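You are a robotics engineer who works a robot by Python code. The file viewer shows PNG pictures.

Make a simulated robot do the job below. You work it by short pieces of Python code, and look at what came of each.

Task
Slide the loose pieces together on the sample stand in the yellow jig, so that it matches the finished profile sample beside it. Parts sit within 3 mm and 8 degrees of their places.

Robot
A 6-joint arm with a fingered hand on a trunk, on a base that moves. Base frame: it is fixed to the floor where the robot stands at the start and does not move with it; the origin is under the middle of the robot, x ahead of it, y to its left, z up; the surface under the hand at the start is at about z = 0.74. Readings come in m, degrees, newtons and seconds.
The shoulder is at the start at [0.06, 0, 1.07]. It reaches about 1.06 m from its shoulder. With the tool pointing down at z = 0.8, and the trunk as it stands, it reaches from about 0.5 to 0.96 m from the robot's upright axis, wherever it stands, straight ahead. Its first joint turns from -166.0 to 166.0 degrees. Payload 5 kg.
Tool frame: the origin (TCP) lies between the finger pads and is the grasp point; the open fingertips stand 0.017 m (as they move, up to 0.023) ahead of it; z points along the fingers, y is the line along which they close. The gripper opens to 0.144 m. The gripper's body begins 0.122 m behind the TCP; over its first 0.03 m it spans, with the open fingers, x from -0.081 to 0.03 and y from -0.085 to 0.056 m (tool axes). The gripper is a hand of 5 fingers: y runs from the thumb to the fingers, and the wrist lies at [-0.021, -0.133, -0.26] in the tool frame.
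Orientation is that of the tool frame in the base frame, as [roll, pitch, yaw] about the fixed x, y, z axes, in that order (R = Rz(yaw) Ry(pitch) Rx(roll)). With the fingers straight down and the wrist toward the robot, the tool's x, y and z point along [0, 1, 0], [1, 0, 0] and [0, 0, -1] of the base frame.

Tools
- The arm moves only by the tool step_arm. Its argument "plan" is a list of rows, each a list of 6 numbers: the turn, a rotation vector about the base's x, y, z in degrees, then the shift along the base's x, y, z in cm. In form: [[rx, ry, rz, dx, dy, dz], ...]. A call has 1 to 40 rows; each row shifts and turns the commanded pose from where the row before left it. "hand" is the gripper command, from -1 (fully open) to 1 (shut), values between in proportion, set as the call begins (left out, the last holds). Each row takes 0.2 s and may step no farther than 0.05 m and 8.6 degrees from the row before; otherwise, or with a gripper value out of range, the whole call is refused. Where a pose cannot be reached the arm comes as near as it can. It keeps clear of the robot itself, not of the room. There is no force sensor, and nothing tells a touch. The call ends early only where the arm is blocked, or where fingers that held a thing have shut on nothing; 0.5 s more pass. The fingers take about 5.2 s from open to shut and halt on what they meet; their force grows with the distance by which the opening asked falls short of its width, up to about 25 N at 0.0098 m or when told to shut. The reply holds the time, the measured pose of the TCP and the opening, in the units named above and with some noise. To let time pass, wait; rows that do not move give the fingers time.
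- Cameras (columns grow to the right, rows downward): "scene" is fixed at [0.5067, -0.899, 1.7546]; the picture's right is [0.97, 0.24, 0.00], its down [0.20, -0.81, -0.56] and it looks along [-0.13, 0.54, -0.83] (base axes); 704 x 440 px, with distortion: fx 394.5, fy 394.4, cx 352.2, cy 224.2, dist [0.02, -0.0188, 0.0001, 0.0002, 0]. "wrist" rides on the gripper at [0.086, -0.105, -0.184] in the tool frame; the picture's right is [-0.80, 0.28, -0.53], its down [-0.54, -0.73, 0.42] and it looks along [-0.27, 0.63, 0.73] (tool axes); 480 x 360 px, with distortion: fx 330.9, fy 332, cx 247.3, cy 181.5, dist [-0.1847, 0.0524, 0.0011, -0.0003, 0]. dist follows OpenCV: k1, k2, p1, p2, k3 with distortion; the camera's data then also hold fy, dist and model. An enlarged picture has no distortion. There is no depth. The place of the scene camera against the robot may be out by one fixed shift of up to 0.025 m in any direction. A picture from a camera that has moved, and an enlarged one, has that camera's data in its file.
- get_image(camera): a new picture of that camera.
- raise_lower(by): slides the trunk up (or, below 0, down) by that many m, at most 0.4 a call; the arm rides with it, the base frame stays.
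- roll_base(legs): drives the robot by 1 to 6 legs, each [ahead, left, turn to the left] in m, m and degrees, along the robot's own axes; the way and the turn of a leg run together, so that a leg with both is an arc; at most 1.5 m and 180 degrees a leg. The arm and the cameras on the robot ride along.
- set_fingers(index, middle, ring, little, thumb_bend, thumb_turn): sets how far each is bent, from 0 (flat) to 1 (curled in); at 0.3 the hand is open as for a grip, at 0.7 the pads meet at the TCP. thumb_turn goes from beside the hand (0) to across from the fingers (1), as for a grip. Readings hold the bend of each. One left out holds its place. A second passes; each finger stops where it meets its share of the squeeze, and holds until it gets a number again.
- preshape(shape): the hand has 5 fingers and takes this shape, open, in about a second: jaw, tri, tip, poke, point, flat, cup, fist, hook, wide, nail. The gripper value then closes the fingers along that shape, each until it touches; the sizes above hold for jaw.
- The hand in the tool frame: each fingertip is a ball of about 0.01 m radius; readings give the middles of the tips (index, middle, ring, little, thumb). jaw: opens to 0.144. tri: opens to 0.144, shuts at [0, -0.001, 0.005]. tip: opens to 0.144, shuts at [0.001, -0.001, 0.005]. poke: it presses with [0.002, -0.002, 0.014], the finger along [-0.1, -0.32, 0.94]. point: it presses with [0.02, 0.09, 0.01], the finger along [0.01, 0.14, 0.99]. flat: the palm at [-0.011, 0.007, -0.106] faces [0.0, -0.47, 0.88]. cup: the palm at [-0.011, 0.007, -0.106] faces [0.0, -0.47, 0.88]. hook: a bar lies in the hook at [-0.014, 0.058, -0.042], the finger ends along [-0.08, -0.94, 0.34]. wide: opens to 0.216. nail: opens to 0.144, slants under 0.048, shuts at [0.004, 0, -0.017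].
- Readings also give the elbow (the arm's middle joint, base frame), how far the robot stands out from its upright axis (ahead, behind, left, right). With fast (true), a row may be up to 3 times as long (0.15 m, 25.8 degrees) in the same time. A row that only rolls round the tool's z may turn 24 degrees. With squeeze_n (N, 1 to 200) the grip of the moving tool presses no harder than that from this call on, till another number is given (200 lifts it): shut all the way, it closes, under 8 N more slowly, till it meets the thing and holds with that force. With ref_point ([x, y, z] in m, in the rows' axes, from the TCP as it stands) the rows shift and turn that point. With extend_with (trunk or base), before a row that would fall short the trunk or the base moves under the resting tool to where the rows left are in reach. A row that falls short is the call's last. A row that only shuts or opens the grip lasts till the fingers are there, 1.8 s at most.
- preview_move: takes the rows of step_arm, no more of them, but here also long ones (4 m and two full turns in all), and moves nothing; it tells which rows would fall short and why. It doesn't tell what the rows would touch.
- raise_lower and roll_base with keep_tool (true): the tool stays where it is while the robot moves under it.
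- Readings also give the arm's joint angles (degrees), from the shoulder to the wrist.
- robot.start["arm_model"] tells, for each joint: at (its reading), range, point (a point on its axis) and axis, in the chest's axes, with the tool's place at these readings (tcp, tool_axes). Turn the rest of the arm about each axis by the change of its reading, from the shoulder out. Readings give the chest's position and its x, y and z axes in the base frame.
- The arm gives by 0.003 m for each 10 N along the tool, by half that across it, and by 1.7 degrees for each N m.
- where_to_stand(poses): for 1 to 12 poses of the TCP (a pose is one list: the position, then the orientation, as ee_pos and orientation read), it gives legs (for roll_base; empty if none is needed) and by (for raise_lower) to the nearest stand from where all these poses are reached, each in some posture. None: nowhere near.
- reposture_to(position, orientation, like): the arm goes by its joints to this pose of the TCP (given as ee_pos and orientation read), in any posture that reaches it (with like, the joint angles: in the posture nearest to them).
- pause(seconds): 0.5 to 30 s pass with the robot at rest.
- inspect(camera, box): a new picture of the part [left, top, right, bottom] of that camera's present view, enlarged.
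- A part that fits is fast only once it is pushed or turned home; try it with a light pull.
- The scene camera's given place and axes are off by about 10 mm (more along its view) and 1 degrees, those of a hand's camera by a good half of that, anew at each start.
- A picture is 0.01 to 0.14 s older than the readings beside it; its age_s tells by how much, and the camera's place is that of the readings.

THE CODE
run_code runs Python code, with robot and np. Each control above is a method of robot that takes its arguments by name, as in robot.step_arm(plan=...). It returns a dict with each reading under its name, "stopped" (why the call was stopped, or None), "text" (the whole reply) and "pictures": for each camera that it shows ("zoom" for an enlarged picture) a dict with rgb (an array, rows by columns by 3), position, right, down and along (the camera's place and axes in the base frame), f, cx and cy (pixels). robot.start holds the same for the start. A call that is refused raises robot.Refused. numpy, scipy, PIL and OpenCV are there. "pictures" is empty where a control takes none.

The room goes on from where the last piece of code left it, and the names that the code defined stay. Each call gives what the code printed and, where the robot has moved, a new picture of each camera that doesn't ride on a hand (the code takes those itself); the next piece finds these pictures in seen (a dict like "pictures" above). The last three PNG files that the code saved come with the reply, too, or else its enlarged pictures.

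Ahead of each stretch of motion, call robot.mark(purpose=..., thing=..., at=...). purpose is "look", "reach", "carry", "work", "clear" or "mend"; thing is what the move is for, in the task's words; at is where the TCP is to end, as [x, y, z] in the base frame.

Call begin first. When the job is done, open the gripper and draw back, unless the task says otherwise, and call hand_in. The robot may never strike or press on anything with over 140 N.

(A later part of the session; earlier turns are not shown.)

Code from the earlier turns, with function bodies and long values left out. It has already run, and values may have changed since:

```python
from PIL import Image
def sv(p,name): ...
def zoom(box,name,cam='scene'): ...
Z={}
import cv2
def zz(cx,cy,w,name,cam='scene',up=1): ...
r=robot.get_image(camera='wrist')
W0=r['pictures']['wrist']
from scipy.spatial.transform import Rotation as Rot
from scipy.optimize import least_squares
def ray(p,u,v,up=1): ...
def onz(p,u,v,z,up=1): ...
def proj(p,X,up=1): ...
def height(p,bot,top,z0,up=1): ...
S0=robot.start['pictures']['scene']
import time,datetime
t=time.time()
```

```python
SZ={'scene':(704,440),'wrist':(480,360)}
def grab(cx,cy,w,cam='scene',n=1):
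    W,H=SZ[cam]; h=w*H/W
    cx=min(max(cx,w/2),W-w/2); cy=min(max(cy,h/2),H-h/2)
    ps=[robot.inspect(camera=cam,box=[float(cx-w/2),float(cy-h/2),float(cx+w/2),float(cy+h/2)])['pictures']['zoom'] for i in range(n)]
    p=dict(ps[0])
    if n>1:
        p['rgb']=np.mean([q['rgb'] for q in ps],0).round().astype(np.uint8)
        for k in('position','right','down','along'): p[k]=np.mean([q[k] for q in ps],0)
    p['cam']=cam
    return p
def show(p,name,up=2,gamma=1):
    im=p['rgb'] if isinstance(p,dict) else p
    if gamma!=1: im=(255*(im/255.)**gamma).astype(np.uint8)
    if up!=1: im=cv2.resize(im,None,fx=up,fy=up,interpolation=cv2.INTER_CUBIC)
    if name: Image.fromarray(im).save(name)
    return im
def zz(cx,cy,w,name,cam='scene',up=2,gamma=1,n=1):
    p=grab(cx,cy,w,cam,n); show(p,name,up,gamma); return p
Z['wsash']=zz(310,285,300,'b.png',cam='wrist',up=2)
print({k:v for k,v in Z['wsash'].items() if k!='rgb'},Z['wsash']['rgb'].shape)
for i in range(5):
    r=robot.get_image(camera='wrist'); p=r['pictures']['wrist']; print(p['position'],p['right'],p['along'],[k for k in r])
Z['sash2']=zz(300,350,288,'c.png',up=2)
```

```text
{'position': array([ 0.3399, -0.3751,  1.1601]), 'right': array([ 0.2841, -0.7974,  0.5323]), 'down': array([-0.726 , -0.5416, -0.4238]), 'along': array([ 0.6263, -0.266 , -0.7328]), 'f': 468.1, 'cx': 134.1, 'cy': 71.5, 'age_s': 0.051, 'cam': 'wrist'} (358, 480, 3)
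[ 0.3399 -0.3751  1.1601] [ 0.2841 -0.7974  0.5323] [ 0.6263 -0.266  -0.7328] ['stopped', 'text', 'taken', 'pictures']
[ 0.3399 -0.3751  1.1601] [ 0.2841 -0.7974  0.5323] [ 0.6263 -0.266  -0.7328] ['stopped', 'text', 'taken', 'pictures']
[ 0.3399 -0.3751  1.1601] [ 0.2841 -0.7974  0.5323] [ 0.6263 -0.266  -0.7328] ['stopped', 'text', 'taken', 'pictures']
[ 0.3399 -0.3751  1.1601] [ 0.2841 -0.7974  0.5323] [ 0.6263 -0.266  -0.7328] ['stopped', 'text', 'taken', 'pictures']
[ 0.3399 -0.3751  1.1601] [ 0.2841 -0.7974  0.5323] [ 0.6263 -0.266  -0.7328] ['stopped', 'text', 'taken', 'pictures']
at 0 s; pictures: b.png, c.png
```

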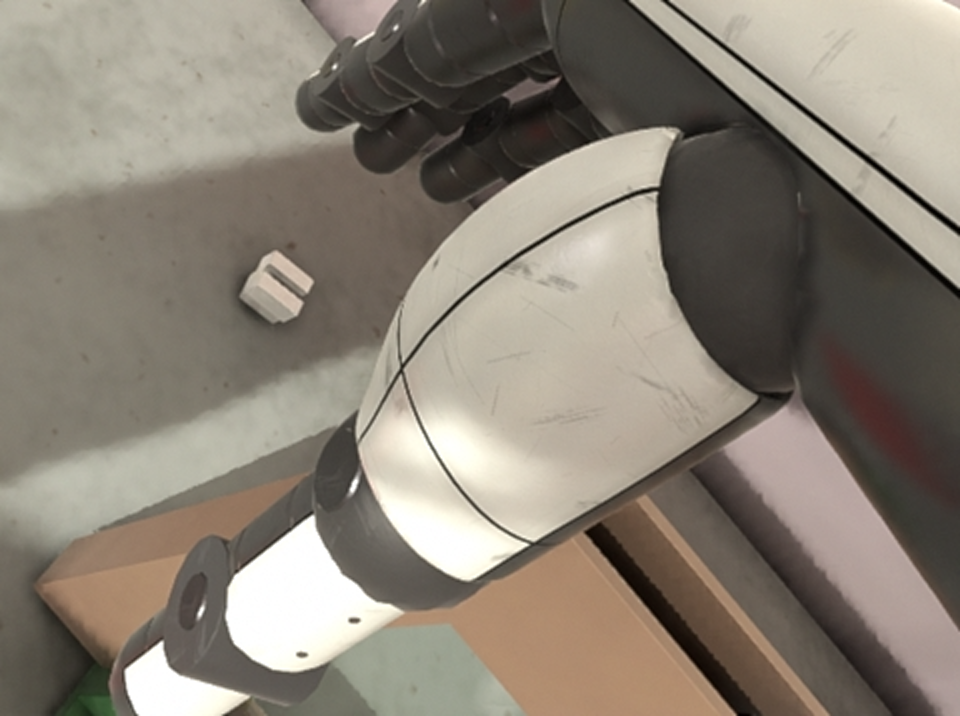

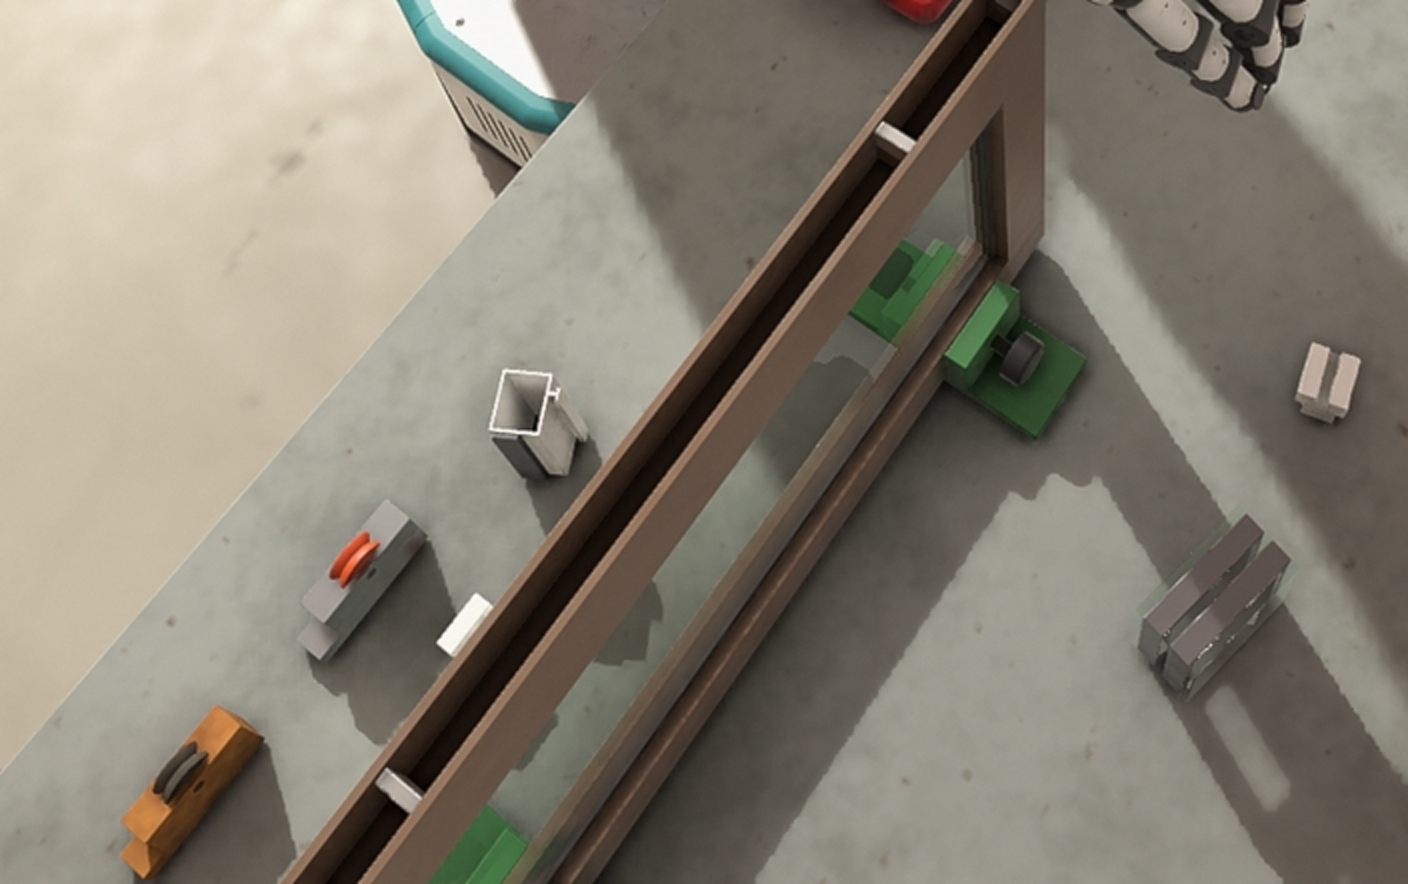

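```python
import pickle,os
def mosaic(cam,box,w,scale):
    """undistorted pinhole mosaic of raw-pixel box; tile width w raw px; f=scale*f0"""
    W,H=SZ[cam]; h=w*H/W
    nx=max(1,int(np.ceil((box[2]-box[0]-w)/(w*0.97)))+1); ny=max(1,int(np.ceil((box[3]-box[1]-h)/(h*0.97)))+1)
    xs=np.linspace(box[0]+w/2,box[2]-w/2,nx) if nx>1 else [(box[0]+box[2])/2]
    ys=np.linspace(box[1]+h/2,box[3]-h/2,ny) if ny>1 else [(box[1]+box[3])/2]
    ts=[grab(x,y,w,cam) for y in ys for x in xs]
    return stitch(ts,scale*(394.5 if cam=='scene' else 331.))
def stitch(ts,F):
    x0=min((-0.5-t['cx'])/t['f'] for t in ts); x1=max((t['rgb'].shape[1]-0.5-t['cx'])/t['f'] for t in ts)
    y0=min((-0.5-t['cy'])/t['f'] for t in ts); y1=max((t['rgb'].shape[0]-0.5-t['cy'])/t['f'] for t in ts)
    Wd,Hd=int((x1-x0)*F),int((y1-y0)*F); cx,cy=-x0*F,-y0*F
    acc=np.zeros((Hd,Wd,3),np.float32); wt=np.zeros((Hd,Wd),np.float32)
    for t in ts:
        s=F/t['f']; M=np.array([[s,0,cx-s*t['cx']],[0,s,cy-s*t['cy']]])
        hh,ww=t['rgb'].shape[:2]
        m=np.minimum.outer(np.minimum(np.arange(hh),np.arange(hh)[::-1]),np.minimum(np.arange(ww),np.arange(ww)[::-1])).astype(np.float32).clip(0,15)+0.01
        mm=cv2.warpAffine(m,M,(Wd,Hd))
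        acc+=cv2.warpAffine(t['rgb'].astype(np.float32),M,(Wd,Hd),flags=cv2.INTER_CUBIC,borderMode=cv2.BORDER_REPLICATE)*mm[...,None]; wt+=mm
    p={k:ts[0][k] for k in('position','right','down','along','cam')}
    p.update(f=F,cx=cx,cy=cy,rgb=(acc/np.maximum(wt,1e-6)[...,None]).clip(0,255).round().astype(np.uint8),valid=wt>0)
    return p
t=time.time()
WM0=mosaic('wrist',[0,0,320,360],120,4); print(time.time()-t,WM0['rgb'].shape)
show(WM0,'a.png',1)
```

```text
5.627113103866577 (1677, 1484, 3)
at 0 s; pictures: a.png
```

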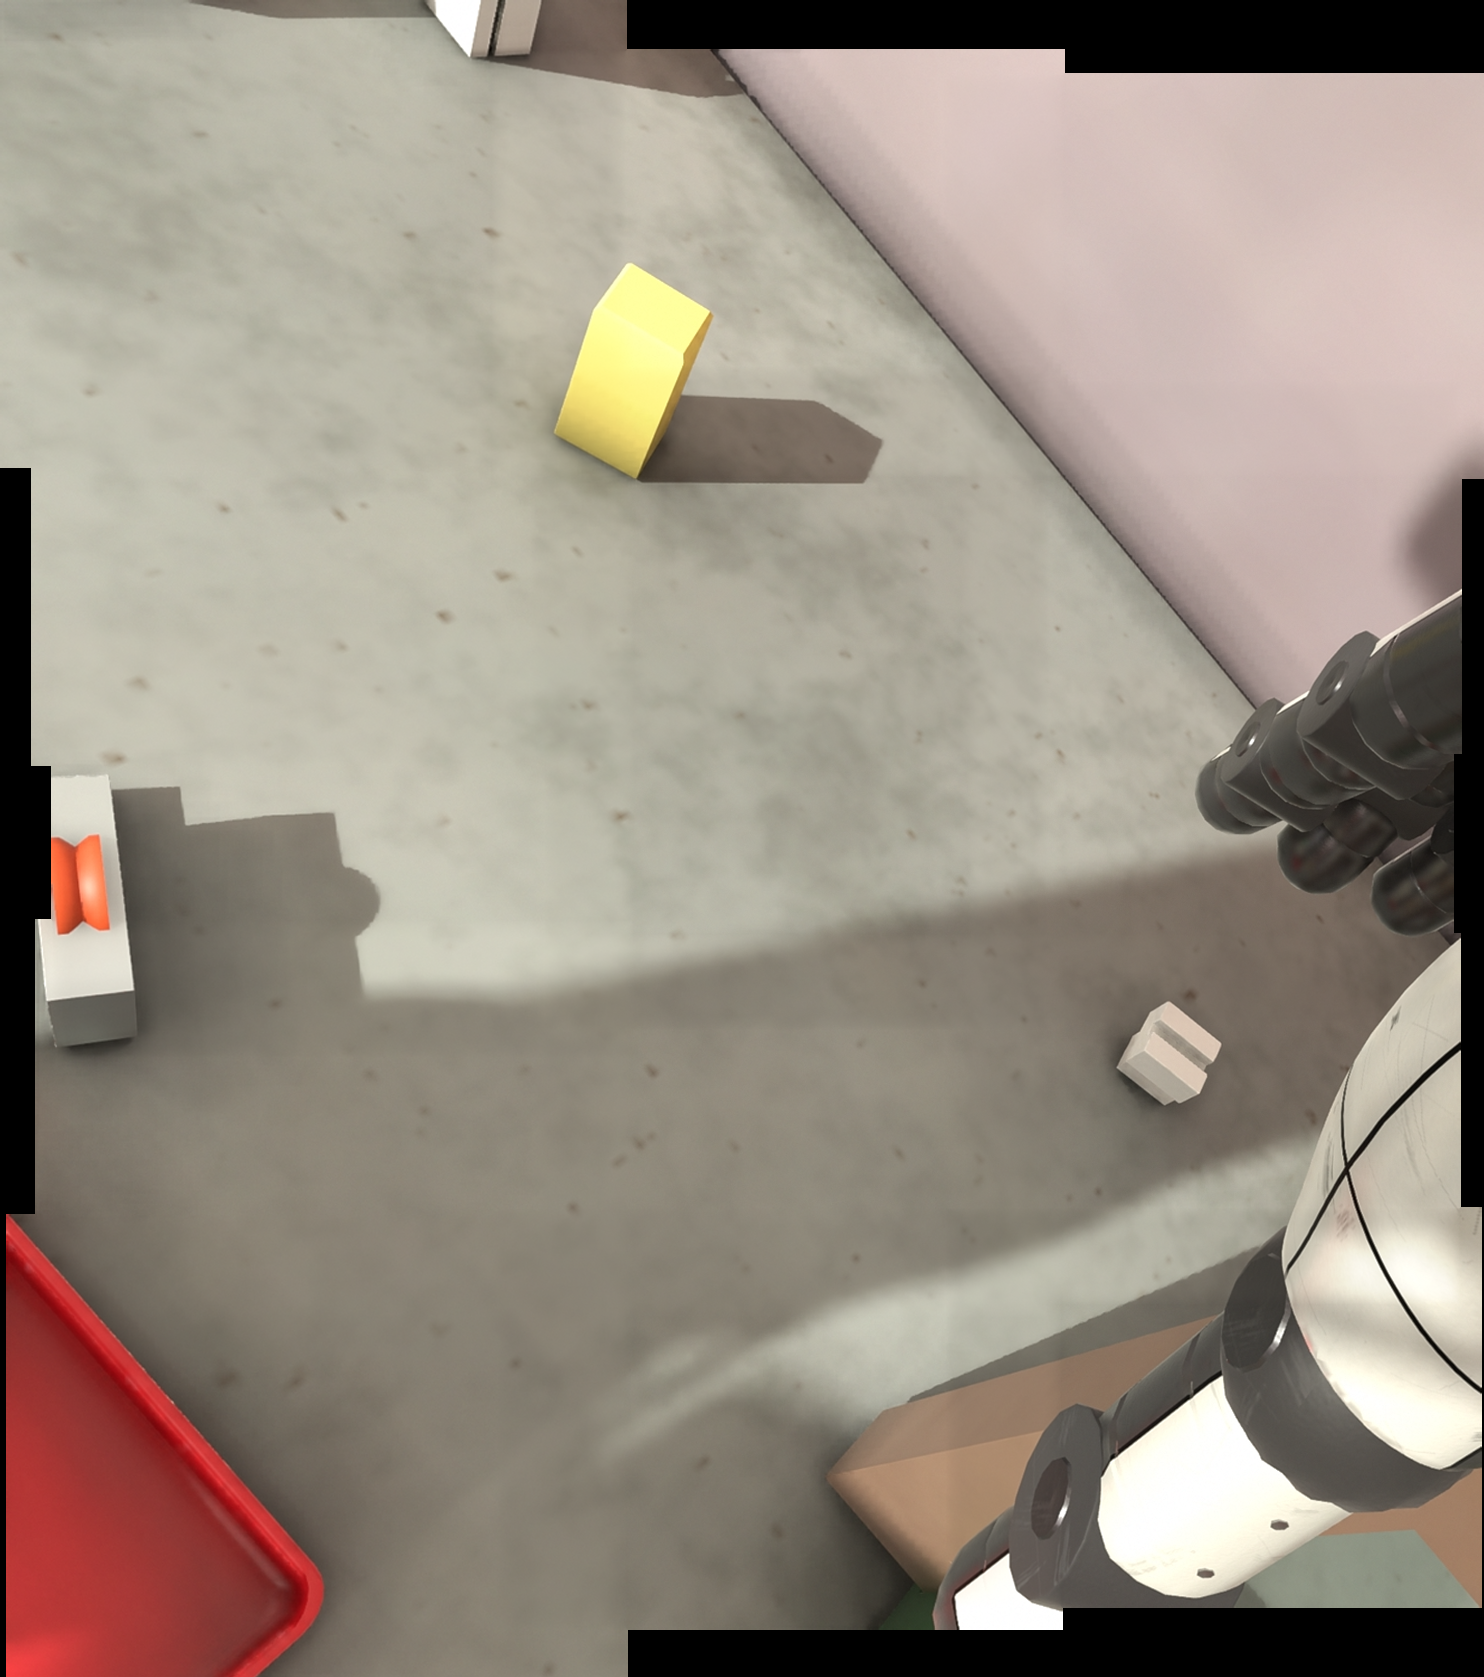

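```python
t=time.time()
SM0=mosaic('scene',[170,85,620,440],117,6); print(time.time()-t,SM0['rgb'].shape)
show(cv2.resize(SM0['rgb'],None,fx=.5,fy=.5,interpolation=cv2.INTER_AREA),'b.png',1)
```

```text
17.874401092529297 (2126, 2689, 3)
at 0 s; pictures: b.png
```

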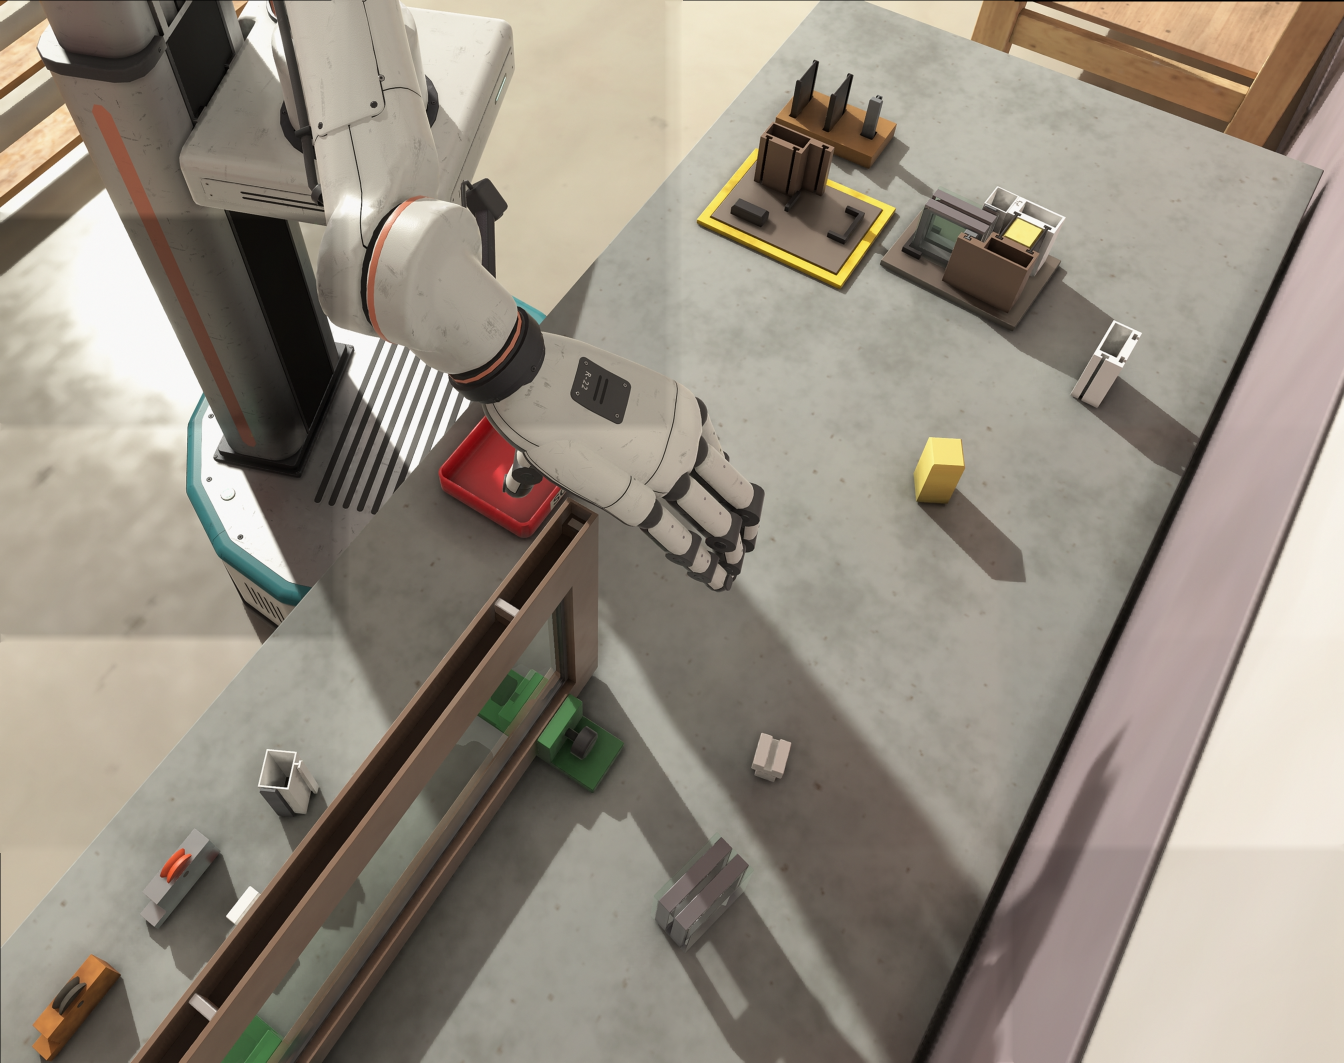

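```python
def ortho(p,x0,x1,y0,y1,z,res):
    xs=np.arange(x0,x1,res); ys=np.arange(y1,y0,-res)
    X,Y=np.meshgrid(xs,ys); P=np.c_[X.ravel(),Y.ravel(),np.full(X.size,z)]
    uv=proj(p,P).astype(np.float32); dep=(P-p['position'])@p['along']; uv[dep<0.02]=-1e4
    mx,my=uv[:,0].reshape(X.shape),uv[:,1].reshape(X.shape)
    im=cv2.remap(p['rgb'],mx,my,cv2.INTER_CUBIC)
    v=cv2.remap(p.get('valid',np.ones(p['rgb'].shape[:2],bool)).astype(np.uint8),mx,my,cv2.INTER_NEAREST)
    return im,v>0
def hp(im,s1=1.2,s2=8):
    g=np.log(im.astype(np.float32).mean(2)+10)
    return cv2.GaussianBlur(g,(0,0),s1)-cv2.GaussianBlur(g,(0,0),s2)
def match(pa,pb,reg,z,res=0.0007,win=28,search=50,step=36,thr=0.6,lim=0.22):
    A,va=ortho(pa,*reg,z,res); B,vb=ortho(pb,*reg,z,res); a,b=hp(A),hp(B); out=[]
    H,W=a.shape
    for i in range(win+search,H-win-search,step):
        for j in range(win+search,W-win-search,step):
            if not va[i-win-8:i+win+8,j-win-8:j+win+8].all() or not vb[i-win:i+win,j-win:j+win].all(): continue
            T=a[i-win:i+win+1,j-win:j+win+1]
            if np.abs(T).max()>lim or T.std()>0.02: continue
            c=cv2.matchTemplate(b[i-win-search:i+win+search+1,j-win-search:j+win+search+1],T,cv2.TM_CCOEFF_NORMED)
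            _,m,_,(u,v)=cv2.minMaxLoc(c)
            if m<thr or not(0<u<2*search and 0<v<2*search): continue
            g=np.array([c[v,u+1]-c[v,u-1],c[v+1,u]-c[v-1,u]])/2
            hxy=(c[v+1,u+1]+c[v-1,u-1]-c[v+1,u-1]-c[v-1,u+1])/4
            Hs=np.array([[c[v,u+1]+c[v,u-1]-2*m,hxy],[hxy,c[v+1,u]+c[v-1,u]-2*m]])
            ev=np.linalg.eigvalsh(-Hs)
            if ev[0]<0.15*ev[1] : continue
            du,dv=-np.linalg.solve(Hs,g)
            Pa=np.array([reg[0]+j*res,reg[3]-i*res,z]); Pb=Pa+np.array([(u+du-search)*res,-(v+dv-search)*res,0])
            out.append((Pa,Pb,m))
    return out,A,B
M,A,B=match(WM0,SM0,(0.35,1.05,-0.7,0.1),0.74,search=70)
print(len(M))
im=B.copy()
for Pa,Pb,m in M:
    f=lambda P:(int((P[0]-0.35)/0.0007),int((0.1-P[1])/0.0007))
    cv2.arrowedLine(im,f(Pa),f(Pb),(255,0,0),1)
show(np.hstack([A,im]),'a.png',1)
print(np.median([Pb-Pa for Pa,Pb,m in M],0))
```

```text
159
[0.0177 0.0239 0.    ]
at 0 s; pictures: none, as the robot has not moved
```

View /workdir/runs/start0/a.png

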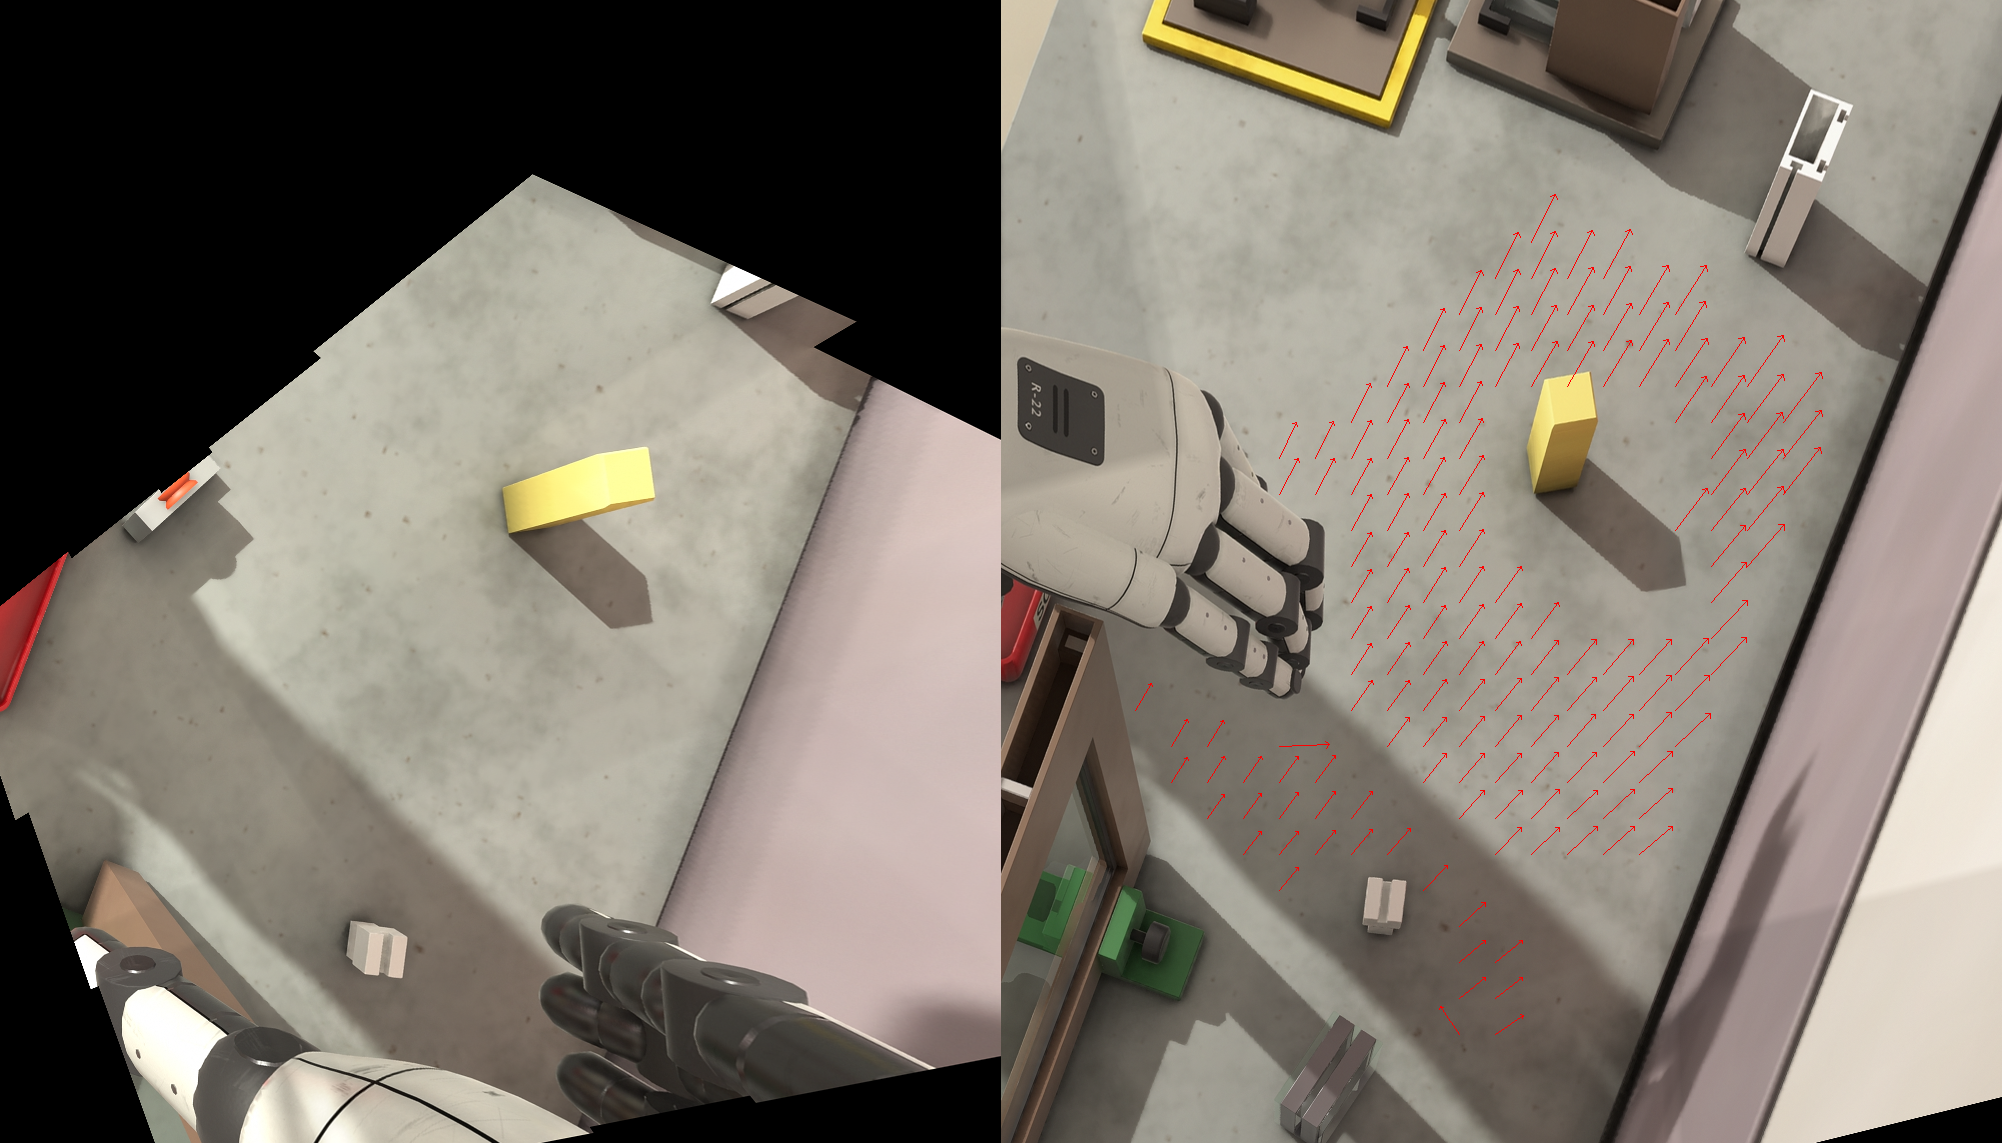

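```python
VIEWS={'S':{k:SM0[k] for k in('position','right','down','along','cam')},'w0':{k:WM0[k] for k in('position','right','down','along','cam')}}
SM0['view']='S'; WM0['view']='w0'
for k in Z: Z[k].setdefault('cam','scene')
CAL={'S':np.zeros(10),'W':np.zeros(10),'z':np.zeros(1),'w0':np.zeros(6)}
SIG={'S':np.r_[[.018]*3,[np.radians(1)]*3,.005,.001,.006,.006],'W':np.r_[[.005]*3,[np.radians(.6)]*3,.005,.003,.006,.006],'z':np.array([.004])}
WSIG=np.r_[[.0004]*3,[np.radians(.06)]*3]
def campose(v,name,C):
    R=np.c_[v['right'],v['down'],v['along']]; U,_,Vt=np.linalg.svd(R); R=U@Vt
    c=C['S'] if v['cam']=='scene' else C['W']
    o=v['position']+R@c[:3]; R=R@Rot.from_rotvec(c[3:6]).as_matrix()
    if v['cam']=='wrist' and name in C:
        o=o+C[name][:3]; R=Rot.from_rotvec(C[name][3:6]).as_matrix()@R
    return o,R,c[6:]
def corr(p,C=None):
    C=C or CAL
    o,R,k=campose(p,p.get('view'),C); q=dict(p)
    q.update(position=o,right=R[:,0],down=R[:,1],along=R[:,2],f=p['f']*(1+k[0]),fy=p.get('fy',p['f'])*(1+k[0]+k[1]),cx=p['cx']+k[2]*p['f'],cy=p['cy']+k[3]*p.get('fy',p['f']))
    return q
def ray(p,u,v,up=1):
    if up!=1: u=(u+0.5)/up-0.5; v=(v+0.5)/up-0.5
    if 'dist' in p:
        K=np.array([[p['f'],0,p['cx']],[0,p['fy'],p['cy']],[0,0,1]])
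        x,y=cv2.undistortPoints(np.array([[[u,v]]],float),K,np.array(p['dist']))[0,0]
    else: x,y=(u-p['cx'])/p['f'],(v-p['cy'])/p.get('fy',p['f'])
    d=np.array(p['along'])+x*np.array(p['right'])+y*np.array(p['down'])
    return np.array(p['position']),d/np.linalg.norm(d)
PAIRS={}
def nrm(p,uv): return (np.asarray(uv,float)-[p['cx'],p['cy']])/p['f']
def addpair(pa,pb,reg,search=12,**kw):
    ca,cb=corr(pa),corr(pb)
    M,A,B=match(ca,cb,reg,0.74+CAL['z'][0],search=search,**kw)
    if len(M)<3: print('few'); return
    Pa=np.array([m[0] for m in M]);Pb=np.array([m[1] for m in M])
    PAIRS[(pa['view'],pb['view'])]=(nrm(pa,proj(ca,Pa)),nrm(pb,proj(cb,Pb)))
    print(pa['view'],pb['view'],len(M),'offset mm',np.median(Pb-Pa,0)*1e3)
def rays(name,xy,C):
    o,R,k=campose(VIEWS[name],name,C)
    d=np.c_[(xy[:,0]-k[2])/(1+k[0]),(xy[:,1]-k[3])/(1+k[0]+k[1]),np.ones(len(xy))]@R.T
    return o,d
def toplane(name,xy,C):
    o,d=rays(name,xy,C); return o+d*((0.74+C['z'][0]-o[2])/d[:,2])[:,None]
EXTRA=[]
def ba(verbose=True):
    keys=list(CAL); sig=np.concatenate([SIG.get(k,WSIG) for k in keys]); idx=np.cumsum([0]+[len(CAL[k]) for k in keys])
    un=lambda x:{k:(x*sig)[idx[i]:idx[i+1]] for i,k in enumerate(keys)}
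    x=np.concatenate([CAL[k] for k in keys])/sig
    err=lambda C,k:(toplane(k[0],PAIRS[k][0],C)-toplane(k[1],PAIRS[k][1],C))[:,:2]
    for sc in(.01,.003,.001,.0005,.0004):
        C=un(x); w={}
        for k in PAIRS:
            e=err(C,k); 
            if sc==.01: e=e-np.median(e,0)
            w[k]=1/(1+(np.linalg.norm(e,axis=1)/sc)**2)
        def res(x):
            C=un(x); return np.concatenate([x]+[(err(C,k)*w[k][:,None]).ravel()/.0003 for k in PAIRS]+[f(C) for f in EXTRA])
        s=least_squares(res,x,method='lm'); x=s.x
    CAL.update(un(x)); sd=un(np.sqrt(np.diag(np.linalg.inv(s.jac.T@s.jac))))
    if verbose:
        for k in keys:
            m=np.r_[[1e3]*3,[57.3]*3,[1e3]*4][:len(CAL[k])]
            print(k,(CAL[k]*m).round(2),('+-',(sd[k]*m).round(2)) if k in 'SWz' else '')
        print({k:round(float(np.median(np.linalg.norm(err(CAL,k),axis=1))*1e3),2) for k in PAIRS})
addpair(WM0,SM0,(0.35,1.05,-0.7,0.1),search=70); ba()
addpair(WM0,SM0,(0.35,1.05,-0.7,0.1),search=8); ba()
```

```text
w0 S 159 offset mm [17.6905 23.9407  0.    ]
S [11.5  12.85 11.7  -0.1  -1.11  0.95  0.42  0.    1.57 -1.55] ('+-', array([ 9.16,  8.5 , 12.61,  0.48,  0.5 ,  0.46,  4.84,  0.99,  5.56,  5.6 ]))
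W [-0.5   0.75 -0.4   0.05  0.55 -0.2  -2.93 -0.78  1.51 -0.43] ('+-', array([4.56, 4.78, 4.61, 0.35, 0.32, 0.38, 4.65, 2.84, 5.13, 5.06]))
z [1.02] ('+-', array([3.8]))
w0 [-0.01  0.   -0.   -0.01 -0.   -0.  ] 
{('w0', 'S'): 0.28}
w0 S 159 offset mm [0.0092 0.0094 0.    ]
S [11.96 12.04  8.6  -0.13 -1.12  0.95  0.12  0.01  1.87 -1.66] ('+-', array([ 9.16,  8.51, 12.62,  0.48,  0.5 ,  0.46,  4.84,  0.99,  5.56,  5.59]))
W [-0.3   0.53 -0.83  0.07  0.57 -0.19 -3.37 -0.83  1.47 -0.7 ] ('+-', array([4.56, 4.78, 4.61, 0.35, 0.32, 0.38, 4.65, 2.84, 5.13, 5.05]))
z [0.54] ('+-', array([3.8]))
w0 [-0.01  0.    0.   -0.01 -0.   -0.  ] 
{('w0', 'S'): 0.13}
at 0 s; pictures: none, as the robot has not moved
```

```python
zt=0.74+CAL['z'][0]
def hh(k,b,t,z0,up=2):
    B,T=height(corr(Z[k]),b,t,z0,up); print(k,B,(T-B)*1e3)
hh('shell',(612,771),(799,471),zt);hh('shell',(413,675),(587,373),zt)
hh('bead',(889,709),(741,502),zt); hh('glass',(577,799),(614,686),zt)
hh('jig',(84,607),(84,588),zt);hh('jig',(1161,850),(1168,823),zt)
hh('jig',(420,355),(460,95),zt+.008);hh('jig',(818,446),(869,190),zt+.008)
hh('samp',(305,713),(425,395),zt+.008);hh('samp',(983,688),(1128,367),zt+.008)
hh('rack',(978,858),(998,771),zt)
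hh('rack',(680,590),(735,312),zt+.02);hh('rack',(1003,643),(1062,371),zt+.02)
hh('sash',(889,556),(890,80),zt+.02)
p=corr(Z['jig']); c=[onz(p,*q,zt+.006,2) for q in[(84,588),(431,163),(1254,519)]]; print(c)
for a,b in((0,1),(1,2)): d=c[b]-c[a]; print(np.linalg.norm(d),np.degrees(np.arctan2(d[1],d[0])))
Z['samp']=grab(500,170,72,n=4); Z['jig']=grab(437,153,92,n=4); Z['rack']=grab(448,122,64,n=4)
def topview(p,O,ang,z,ru,rv,res=0.0001,grid=0.01,gamma=1):
    us=np.arange(ru[0],ru[1],res); vs=np.arange(rv[1],rv[0],-res); U,V=np.meshgrid(us,vs); c,s=np.cos(np.radians(ang)),np.sin(np.radians(ang))
    P=np.c_[O[0]+c*U.ravel()-s*V.ravel(),O[1]+s*U.ravel()+c*V.ravel(),np.full(U.size,z)]
    uv=proj(p,P).astype(np.float32)
    im=cv2.remap(show(p,None,1,gamma),uv[:,0].reshape(U.shape),uv[:,1].reshape(U.shape),cv2.INTER_CUBIC)
    if grid:
        for u in np.arange(np.ceil(ru[0]/grid)*grid,ru[1],grid):
            cv2.putText(im,'%d'%round(u*1e3),(int((u-ru[0])/res)+2,14),0,.5,(0,0,255),1)
            for v in np.arange(np.ceil(rv[0]/grid)*grid,rv[1],grid):
                cv2.drawMarker(im,(int(round((u-ru[0])/res)),int(round((rv[1]-v)/res))),(255,0,0),cv2.MARKER_CROSS,7,1)
                cv2.putText(im,'%d'%round(v*1e3),(2,int((rv[1]-v)/res)),0,.5,(0,0,255),1)
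    return im
```

```text
shell [ 0.8747 -0.1254  0.7405] [-0.4906  0.2242 68.92  ]
shell [ 0.8486 -0.1149  0.7405] [-0.6297  0.2629 68.77  ]
bead [ 0.2345 -0.689   0.7405] [-0.0983 -0.1322 70.2354]
glass [ 0.5558 -0.7183  0.7405] [-0.488   0.0953 67.9458]
jig [0.4402 0.0366 0.7405] [-0.4129 -0.0351  5.236 ]
jig [0.6469 0.0187 0.7405] [-0.2523  0.0349  7.4994]
jig [0.494  0.1091 0.7485] [-0.556  -0.0144 67.8661]
jig [0.5726 0.101  0.7485] [-1.6242  0.0833 66.7273]
samp [0.7127 0.0035 0.7485] [-0.334   0.0712 68.3111]
samp [0.8086 0.0294 0.7485] [-1.1639  0.3599 68.1539]
rack [0.6221 0.1655 0.7405] [-0.5709  0.0546 18.5887]
rack [0.5685 0.1944 0.7605] [-1.2165  0.053  56.5985]
rack [0.6196 0.1929 0.7605] [-2.0888  0.187  55.1527]
sash [ 0.445  -0.5149  0.7605] [ -2.3601  -0.4704 272.0836]
[array([0.4399, 0.0358, 0.7465]), array([0.4885, 0.1648, 0.7465]), array([0.6564, 0.1013, 0.7465])]
0.13783118827528804 69.36034231520456
0.1794962518425559 -20.707992530683097
at 0 s; pictures: 069_zoom.png, 070_zoom.png, 071_zoom.png
```

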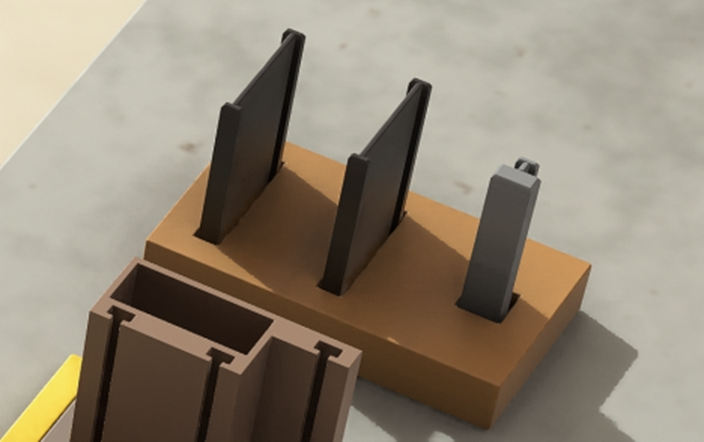

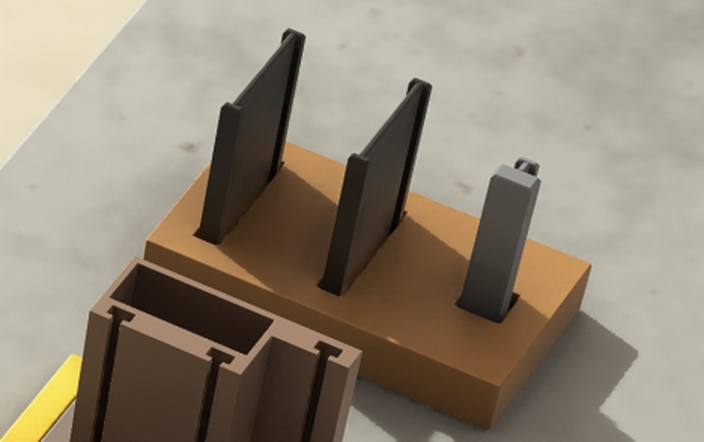

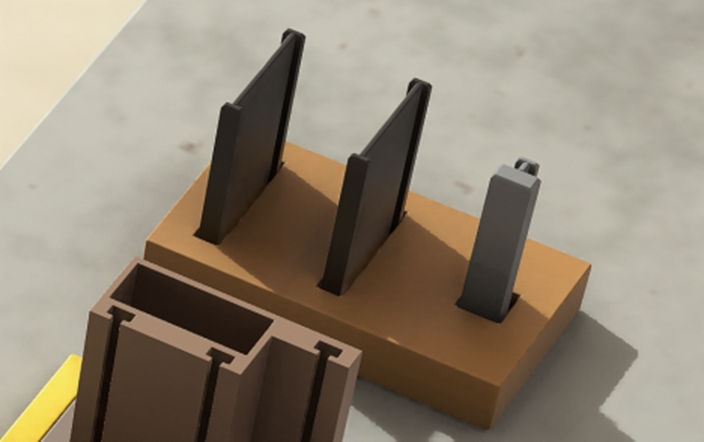

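```python
def ping(): robot.get_image(camera='wrist')
ping()
ztop=zt+.0765
pj=corr(Z['jig']); ps=corr(Z['samp'])
OJ=np.array([0.4934,0.1091]); AJ=-20.7
a=topview(pj,OJ,AJ,ztop,(-.015,.135),(-.075,.03)); b=topview(pj,OJ,AJ,zt+.008,(-.015,.135),(-.075,.03))
show(a,'a.png',1); show(b,'b.png',1)
def uvw(O,ang,u,v,z=0):
    c,s=np.cos(np.radians(ang)),np.sin(np.radians(ang)); return np.array([O[0]+c*u-s*v,O[1]+s*u+c*v,z])
OS=uvw([0.7124,0.0035],AJ,0.077,0.024)
show(topview(ps,OS,AJ+180,ztop,(-.015,.135),(-.075,.03)),'c.png',1)
```

```text
at 0 s; pictures: a.png, b.png, c.png
```

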